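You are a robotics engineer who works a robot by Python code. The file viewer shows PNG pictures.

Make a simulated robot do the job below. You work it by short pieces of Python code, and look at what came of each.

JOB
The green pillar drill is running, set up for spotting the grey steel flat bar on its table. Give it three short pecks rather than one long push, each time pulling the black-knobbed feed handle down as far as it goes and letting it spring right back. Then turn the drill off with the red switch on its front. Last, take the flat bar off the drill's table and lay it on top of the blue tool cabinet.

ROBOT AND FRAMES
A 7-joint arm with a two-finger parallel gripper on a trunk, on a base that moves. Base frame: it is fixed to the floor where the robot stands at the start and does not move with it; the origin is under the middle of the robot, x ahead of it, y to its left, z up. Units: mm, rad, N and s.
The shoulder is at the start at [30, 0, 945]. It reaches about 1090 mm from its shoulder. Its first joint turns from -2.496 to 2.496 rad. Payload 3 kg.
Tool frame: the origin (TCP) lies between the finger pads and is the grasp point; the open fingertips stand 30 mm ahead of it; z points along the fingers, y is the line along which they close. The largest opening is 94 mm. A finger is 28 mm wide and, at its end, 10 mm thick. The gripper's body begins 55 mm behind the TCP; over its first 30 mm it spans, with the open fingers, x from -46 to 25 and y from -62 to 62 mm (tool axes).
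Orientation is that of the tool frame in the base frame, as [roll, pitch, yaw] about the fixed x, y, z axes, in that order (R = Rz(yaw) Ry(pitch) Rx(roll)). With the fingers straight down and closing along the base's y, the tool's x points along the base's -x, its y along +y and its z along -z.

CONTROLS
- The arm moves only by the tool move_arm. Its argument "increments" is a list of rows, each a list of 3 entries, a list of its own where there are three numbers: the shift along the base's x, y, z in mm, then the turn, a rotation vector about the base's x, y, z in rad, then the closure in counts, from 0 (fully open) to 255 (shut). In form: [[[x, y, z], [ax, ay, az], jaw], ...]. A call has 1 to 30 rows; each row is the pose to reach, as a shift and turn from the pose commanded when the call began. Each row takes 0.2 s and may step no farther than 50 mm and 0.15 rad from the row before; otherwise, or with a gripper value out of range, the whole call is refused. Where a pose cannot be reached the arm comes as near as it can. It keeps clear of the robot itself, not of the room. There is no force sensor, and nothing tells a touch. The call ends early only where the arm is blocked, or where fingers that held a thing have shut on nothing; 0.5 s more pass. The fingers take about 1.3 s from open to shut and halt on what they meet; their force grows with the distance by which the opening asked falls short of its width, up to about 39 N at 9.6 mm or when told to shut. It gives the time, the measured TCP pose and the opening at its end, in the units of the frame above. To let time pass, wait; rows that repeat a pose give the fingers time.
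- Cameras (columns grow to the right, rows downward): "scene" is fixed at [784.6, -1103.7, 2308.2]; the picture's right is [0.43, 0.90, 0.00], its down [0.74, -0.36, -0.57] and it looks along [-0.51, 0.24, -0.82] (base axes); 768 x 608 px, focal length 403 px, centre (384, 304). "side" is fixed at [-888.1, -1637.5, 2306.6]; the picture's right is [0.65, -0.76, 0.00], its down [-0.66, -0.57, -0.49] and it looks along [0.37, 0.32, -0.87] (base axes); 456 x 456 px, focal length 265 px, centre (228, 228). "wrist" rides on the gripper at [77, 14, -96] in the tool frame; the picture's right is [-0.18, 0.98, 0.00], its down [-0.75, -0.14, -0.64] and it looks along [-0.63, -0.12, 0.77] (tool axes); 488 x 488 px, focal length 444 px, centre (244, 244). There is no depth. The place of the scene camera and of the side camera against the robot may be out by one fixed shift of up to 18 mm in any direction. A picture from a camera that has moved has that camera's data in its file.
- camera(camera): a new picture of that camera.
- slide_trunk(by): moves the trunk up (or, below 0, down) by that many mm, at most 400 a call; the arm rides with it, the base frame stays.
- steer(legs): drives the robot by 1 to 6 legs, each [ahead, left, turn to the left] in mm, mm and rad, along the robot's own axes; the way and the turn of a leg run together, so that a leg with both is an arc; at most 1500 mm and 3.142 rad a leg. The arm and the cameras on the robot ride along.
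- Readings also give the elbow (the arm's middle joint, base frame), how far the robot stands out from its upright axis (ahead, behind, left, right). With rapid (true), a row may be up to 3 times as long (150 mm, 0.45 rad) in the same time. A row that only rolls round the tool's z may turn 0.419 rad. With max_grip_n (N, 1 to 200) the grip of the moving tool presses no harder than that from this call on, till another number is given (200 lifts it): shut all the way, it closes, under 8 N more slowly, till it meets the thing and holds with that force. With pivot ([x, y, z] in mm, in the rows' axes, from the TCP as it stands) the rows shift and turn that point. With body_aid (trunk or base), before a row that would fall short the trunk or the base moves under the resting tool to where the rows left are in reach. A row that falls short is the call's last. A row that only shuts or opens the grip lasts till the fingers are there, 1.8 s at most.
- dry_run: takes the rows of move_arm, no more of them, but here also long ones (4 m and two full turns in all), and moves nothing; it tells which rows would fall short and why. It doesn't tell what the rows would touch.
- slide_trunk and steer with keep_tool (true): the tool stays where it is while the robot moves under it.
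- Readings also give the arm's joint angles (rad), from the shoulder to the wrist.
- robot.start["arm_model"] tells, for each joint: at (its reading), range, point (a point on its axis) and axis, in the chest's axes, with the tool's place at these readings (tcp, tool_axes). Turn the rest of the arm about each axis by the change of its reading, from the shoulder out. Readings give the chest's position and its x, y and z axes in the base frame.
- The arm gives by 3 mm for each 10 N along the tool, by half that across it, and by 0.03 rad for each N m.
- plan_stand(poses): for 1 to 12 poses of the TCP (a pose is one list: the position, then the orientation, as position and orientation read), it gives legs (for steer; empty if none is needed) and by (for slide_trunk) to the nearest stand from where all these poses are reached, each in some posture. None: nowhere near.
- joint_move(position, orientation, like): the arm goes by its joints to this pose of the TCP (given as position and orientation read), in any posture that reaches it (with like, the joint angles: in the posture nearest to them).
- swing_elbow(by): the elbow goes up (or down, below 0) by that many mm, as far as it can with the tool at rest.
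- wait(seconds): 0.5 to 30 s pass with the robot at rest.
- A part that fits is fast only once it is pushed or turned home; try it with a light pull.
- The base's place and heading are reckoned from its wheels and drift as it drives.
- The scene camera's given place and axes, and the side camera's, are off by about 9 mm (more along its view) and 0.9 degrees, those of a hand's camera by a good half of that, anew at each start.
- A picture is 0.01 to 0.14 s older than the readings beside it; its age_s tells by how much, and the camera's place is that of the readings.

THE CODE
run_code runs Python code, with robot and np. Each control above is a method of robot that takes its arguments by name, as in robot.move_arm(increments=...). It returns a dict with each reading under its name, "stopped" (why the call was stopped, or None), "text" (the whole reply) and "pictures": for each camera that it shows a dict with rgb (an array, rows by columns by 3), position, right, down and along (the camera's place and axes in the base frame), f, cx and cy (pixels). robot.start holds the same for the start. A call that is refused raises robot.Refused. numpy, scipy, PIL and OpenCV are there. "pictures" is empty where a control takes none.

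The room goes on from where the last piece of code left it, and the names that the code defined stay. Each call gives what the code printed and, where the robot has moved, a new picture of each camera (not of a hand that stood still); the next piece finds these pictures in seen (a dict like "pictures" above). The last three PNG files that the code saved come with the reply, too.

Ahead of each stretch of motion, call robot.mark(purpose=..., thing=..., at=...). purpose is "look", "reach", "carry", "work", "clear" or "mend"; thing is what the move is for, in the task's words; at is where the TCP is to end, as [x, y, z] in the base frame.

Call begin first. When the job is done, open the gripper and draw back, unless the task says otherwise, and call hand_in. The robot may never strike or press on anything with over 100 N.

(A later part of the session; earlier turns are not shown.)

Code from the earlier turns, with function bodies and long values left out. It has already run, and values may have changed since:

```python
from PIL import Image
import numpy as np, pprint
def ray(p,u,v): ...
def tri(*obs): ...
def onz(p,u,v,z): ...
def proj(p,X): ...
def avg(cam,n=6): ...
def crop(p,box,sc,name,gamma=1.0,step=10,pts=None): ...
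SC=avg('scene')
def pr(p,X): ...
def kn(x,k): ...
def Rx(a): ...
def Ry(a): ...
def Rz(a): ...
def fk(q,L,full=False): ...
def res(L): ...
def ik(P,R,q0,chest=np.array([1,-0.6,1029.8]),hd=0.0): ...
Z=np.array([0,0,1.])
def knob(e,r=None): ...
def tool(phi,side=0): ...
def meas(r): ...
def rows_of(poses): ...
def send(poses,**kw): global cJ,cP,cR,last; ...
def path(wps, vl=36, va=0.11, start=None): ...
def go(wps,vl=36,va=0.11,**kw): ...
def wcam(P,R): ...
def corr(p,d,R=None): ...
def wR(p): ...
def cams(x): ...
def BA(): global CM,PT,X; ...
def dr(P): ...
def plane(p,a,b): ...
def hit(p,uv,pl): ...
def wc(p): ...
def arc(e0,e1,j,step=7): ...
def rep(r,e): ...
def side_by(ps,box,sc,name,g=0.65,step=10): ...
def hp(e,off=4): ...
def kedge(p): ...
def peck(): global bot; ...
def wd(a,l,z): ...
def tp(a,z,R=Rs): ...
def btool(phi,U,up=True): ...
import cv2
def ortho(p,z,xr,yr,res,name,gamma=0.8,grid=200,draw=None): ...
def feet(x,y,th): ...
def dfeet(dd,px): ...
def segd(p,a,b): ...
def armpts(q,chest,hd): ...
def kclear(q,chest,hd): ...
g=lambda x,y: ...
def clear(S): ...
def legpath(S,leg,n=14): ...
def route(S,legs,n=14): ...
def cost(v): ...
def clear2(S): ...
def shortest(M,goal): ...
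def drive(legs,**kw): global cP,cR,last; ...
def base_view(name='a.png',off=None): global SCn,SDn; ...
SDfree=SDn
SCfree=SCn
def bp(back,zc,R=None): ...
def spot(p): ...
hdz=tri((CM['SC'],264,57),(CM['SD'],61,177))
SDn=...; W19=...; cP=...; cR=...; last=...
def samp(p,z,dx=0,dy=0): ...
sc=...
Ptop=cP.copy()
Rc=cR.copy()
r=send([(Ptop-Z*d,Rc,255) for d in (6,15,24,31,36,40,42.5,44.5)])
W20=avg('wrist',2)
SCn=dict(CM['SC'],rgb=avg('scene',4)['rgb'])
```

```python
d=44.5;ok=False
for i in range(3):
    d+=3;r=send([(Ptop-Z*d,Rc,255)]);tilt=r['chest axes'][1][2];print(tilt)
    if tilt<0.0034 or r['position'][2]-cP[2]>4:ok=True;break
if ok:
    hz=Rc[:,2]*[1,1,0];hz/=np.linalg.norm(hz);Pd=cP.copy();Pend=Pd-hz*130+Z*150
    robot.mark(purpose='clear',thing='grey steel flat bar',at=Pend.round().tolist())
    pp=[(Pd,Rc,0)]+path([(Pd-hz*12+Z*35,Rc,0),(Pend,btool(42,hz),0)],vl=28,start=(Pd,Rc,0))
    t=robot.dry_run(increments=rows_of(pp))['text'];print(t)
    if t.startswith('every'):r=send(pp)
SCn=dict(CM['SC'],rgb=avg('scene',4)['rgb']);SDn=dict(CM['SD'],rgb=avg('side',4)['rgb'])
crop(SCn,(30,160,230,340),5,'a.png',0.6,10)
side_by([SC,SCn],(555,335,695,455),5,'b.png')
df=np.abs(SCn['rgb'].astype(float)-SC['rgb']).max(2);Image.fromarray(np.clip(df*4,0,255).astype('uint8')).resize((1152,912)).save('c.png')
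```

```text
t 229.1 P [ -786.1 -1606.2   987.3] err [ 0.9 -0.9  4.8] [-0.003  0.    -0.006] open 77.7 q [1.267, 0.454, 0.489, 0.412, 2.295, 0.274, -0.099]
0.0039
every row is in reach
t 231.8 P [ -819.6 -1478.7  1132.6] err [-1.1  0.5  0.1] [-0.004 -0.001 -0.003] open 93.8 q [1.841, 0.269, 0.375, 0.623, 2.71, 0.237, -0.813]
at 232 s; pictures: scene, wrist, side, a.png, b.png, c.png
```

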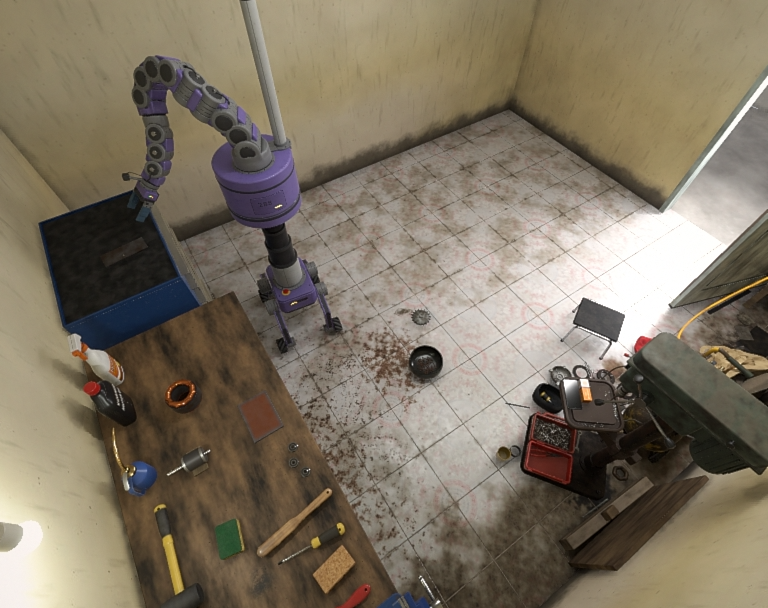

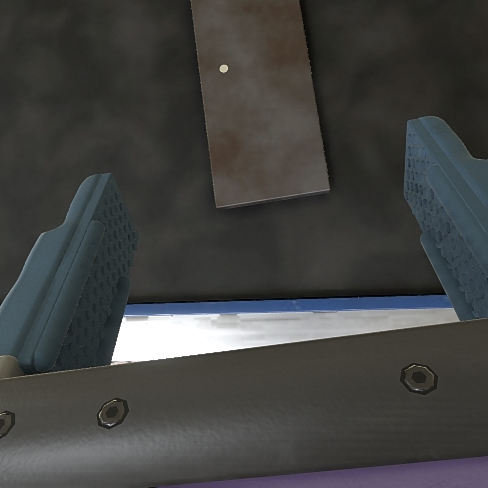

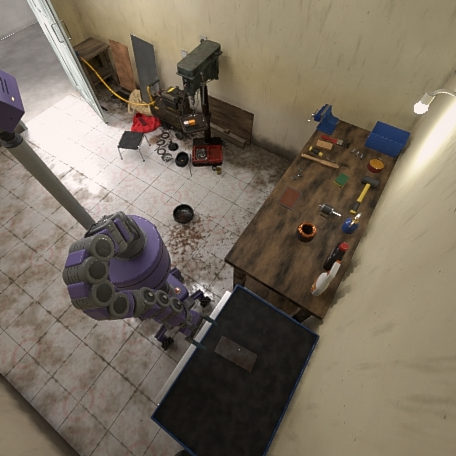

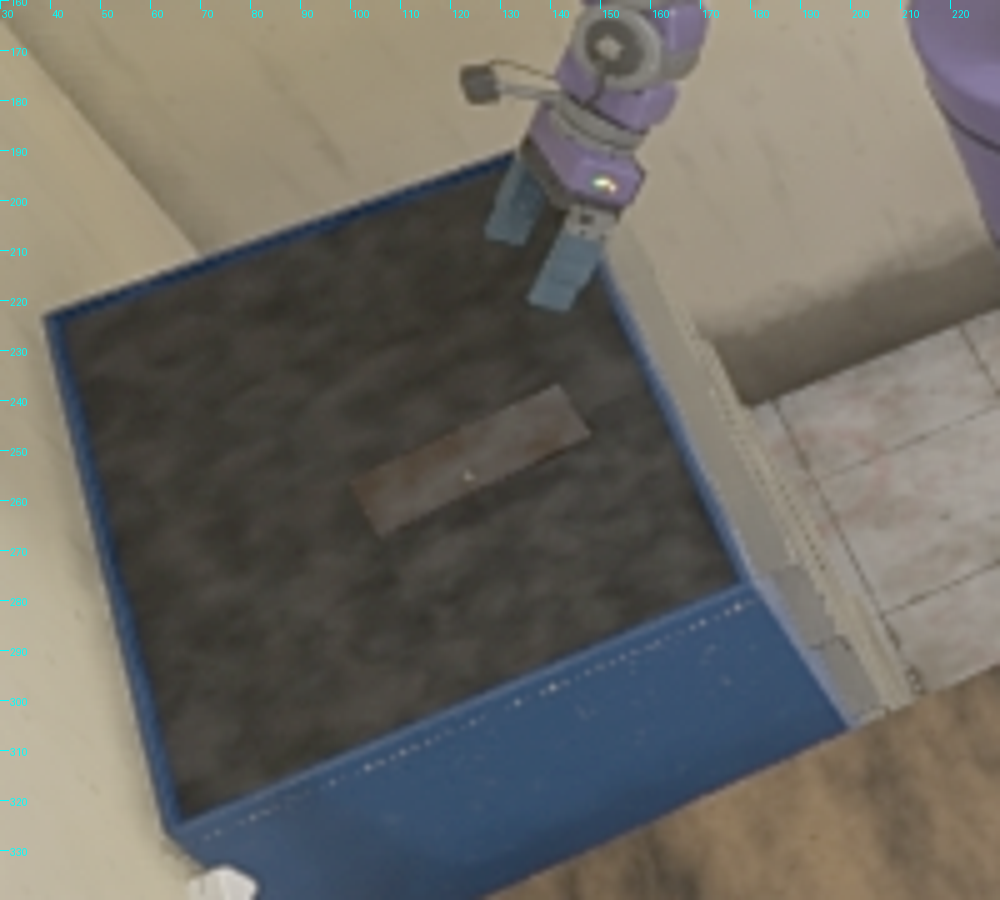

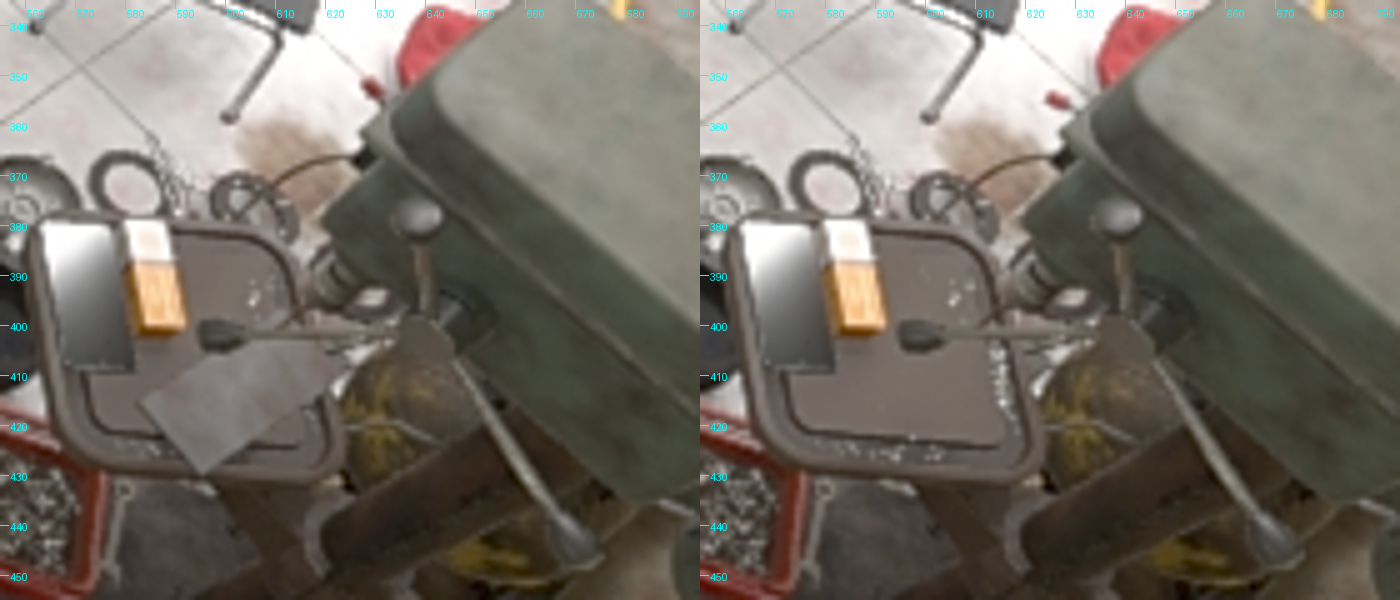

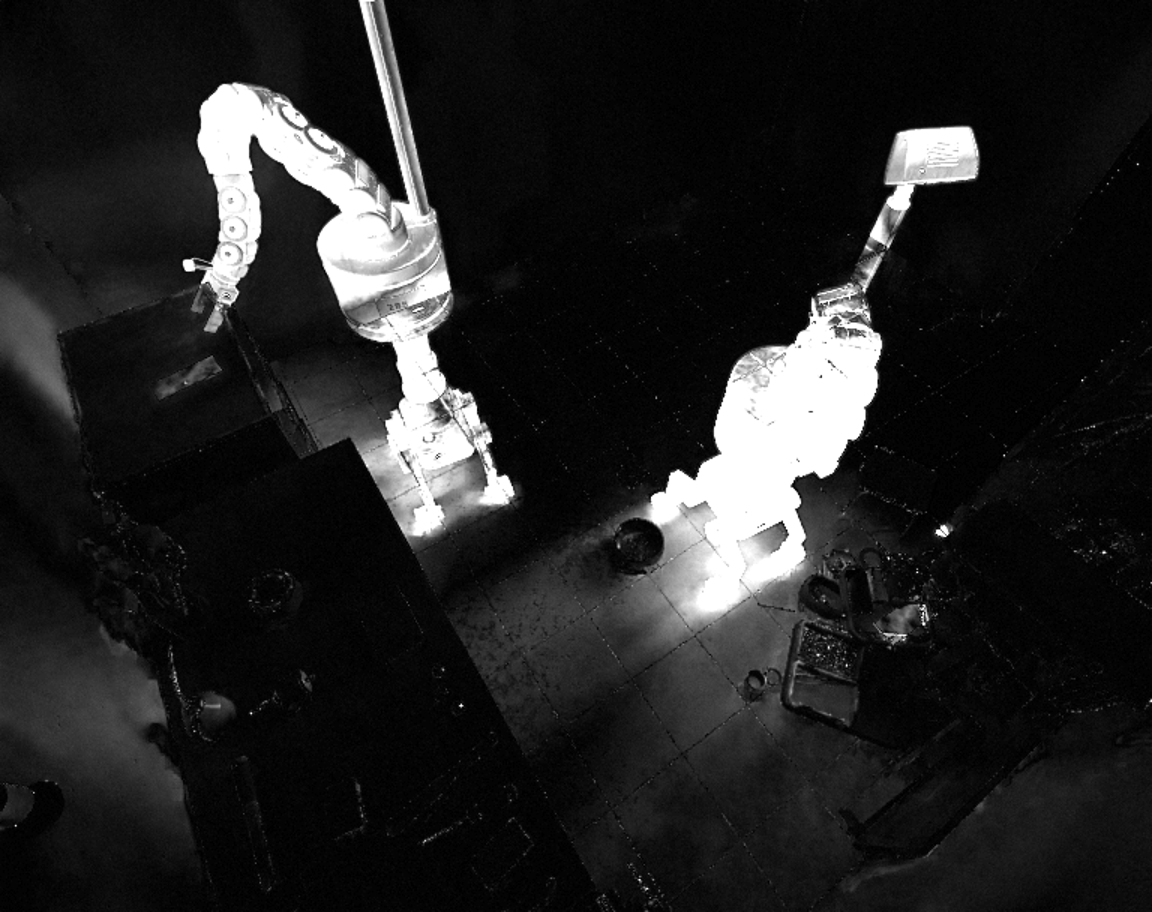

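Request:
hand_in()

```text
Handed in.
```

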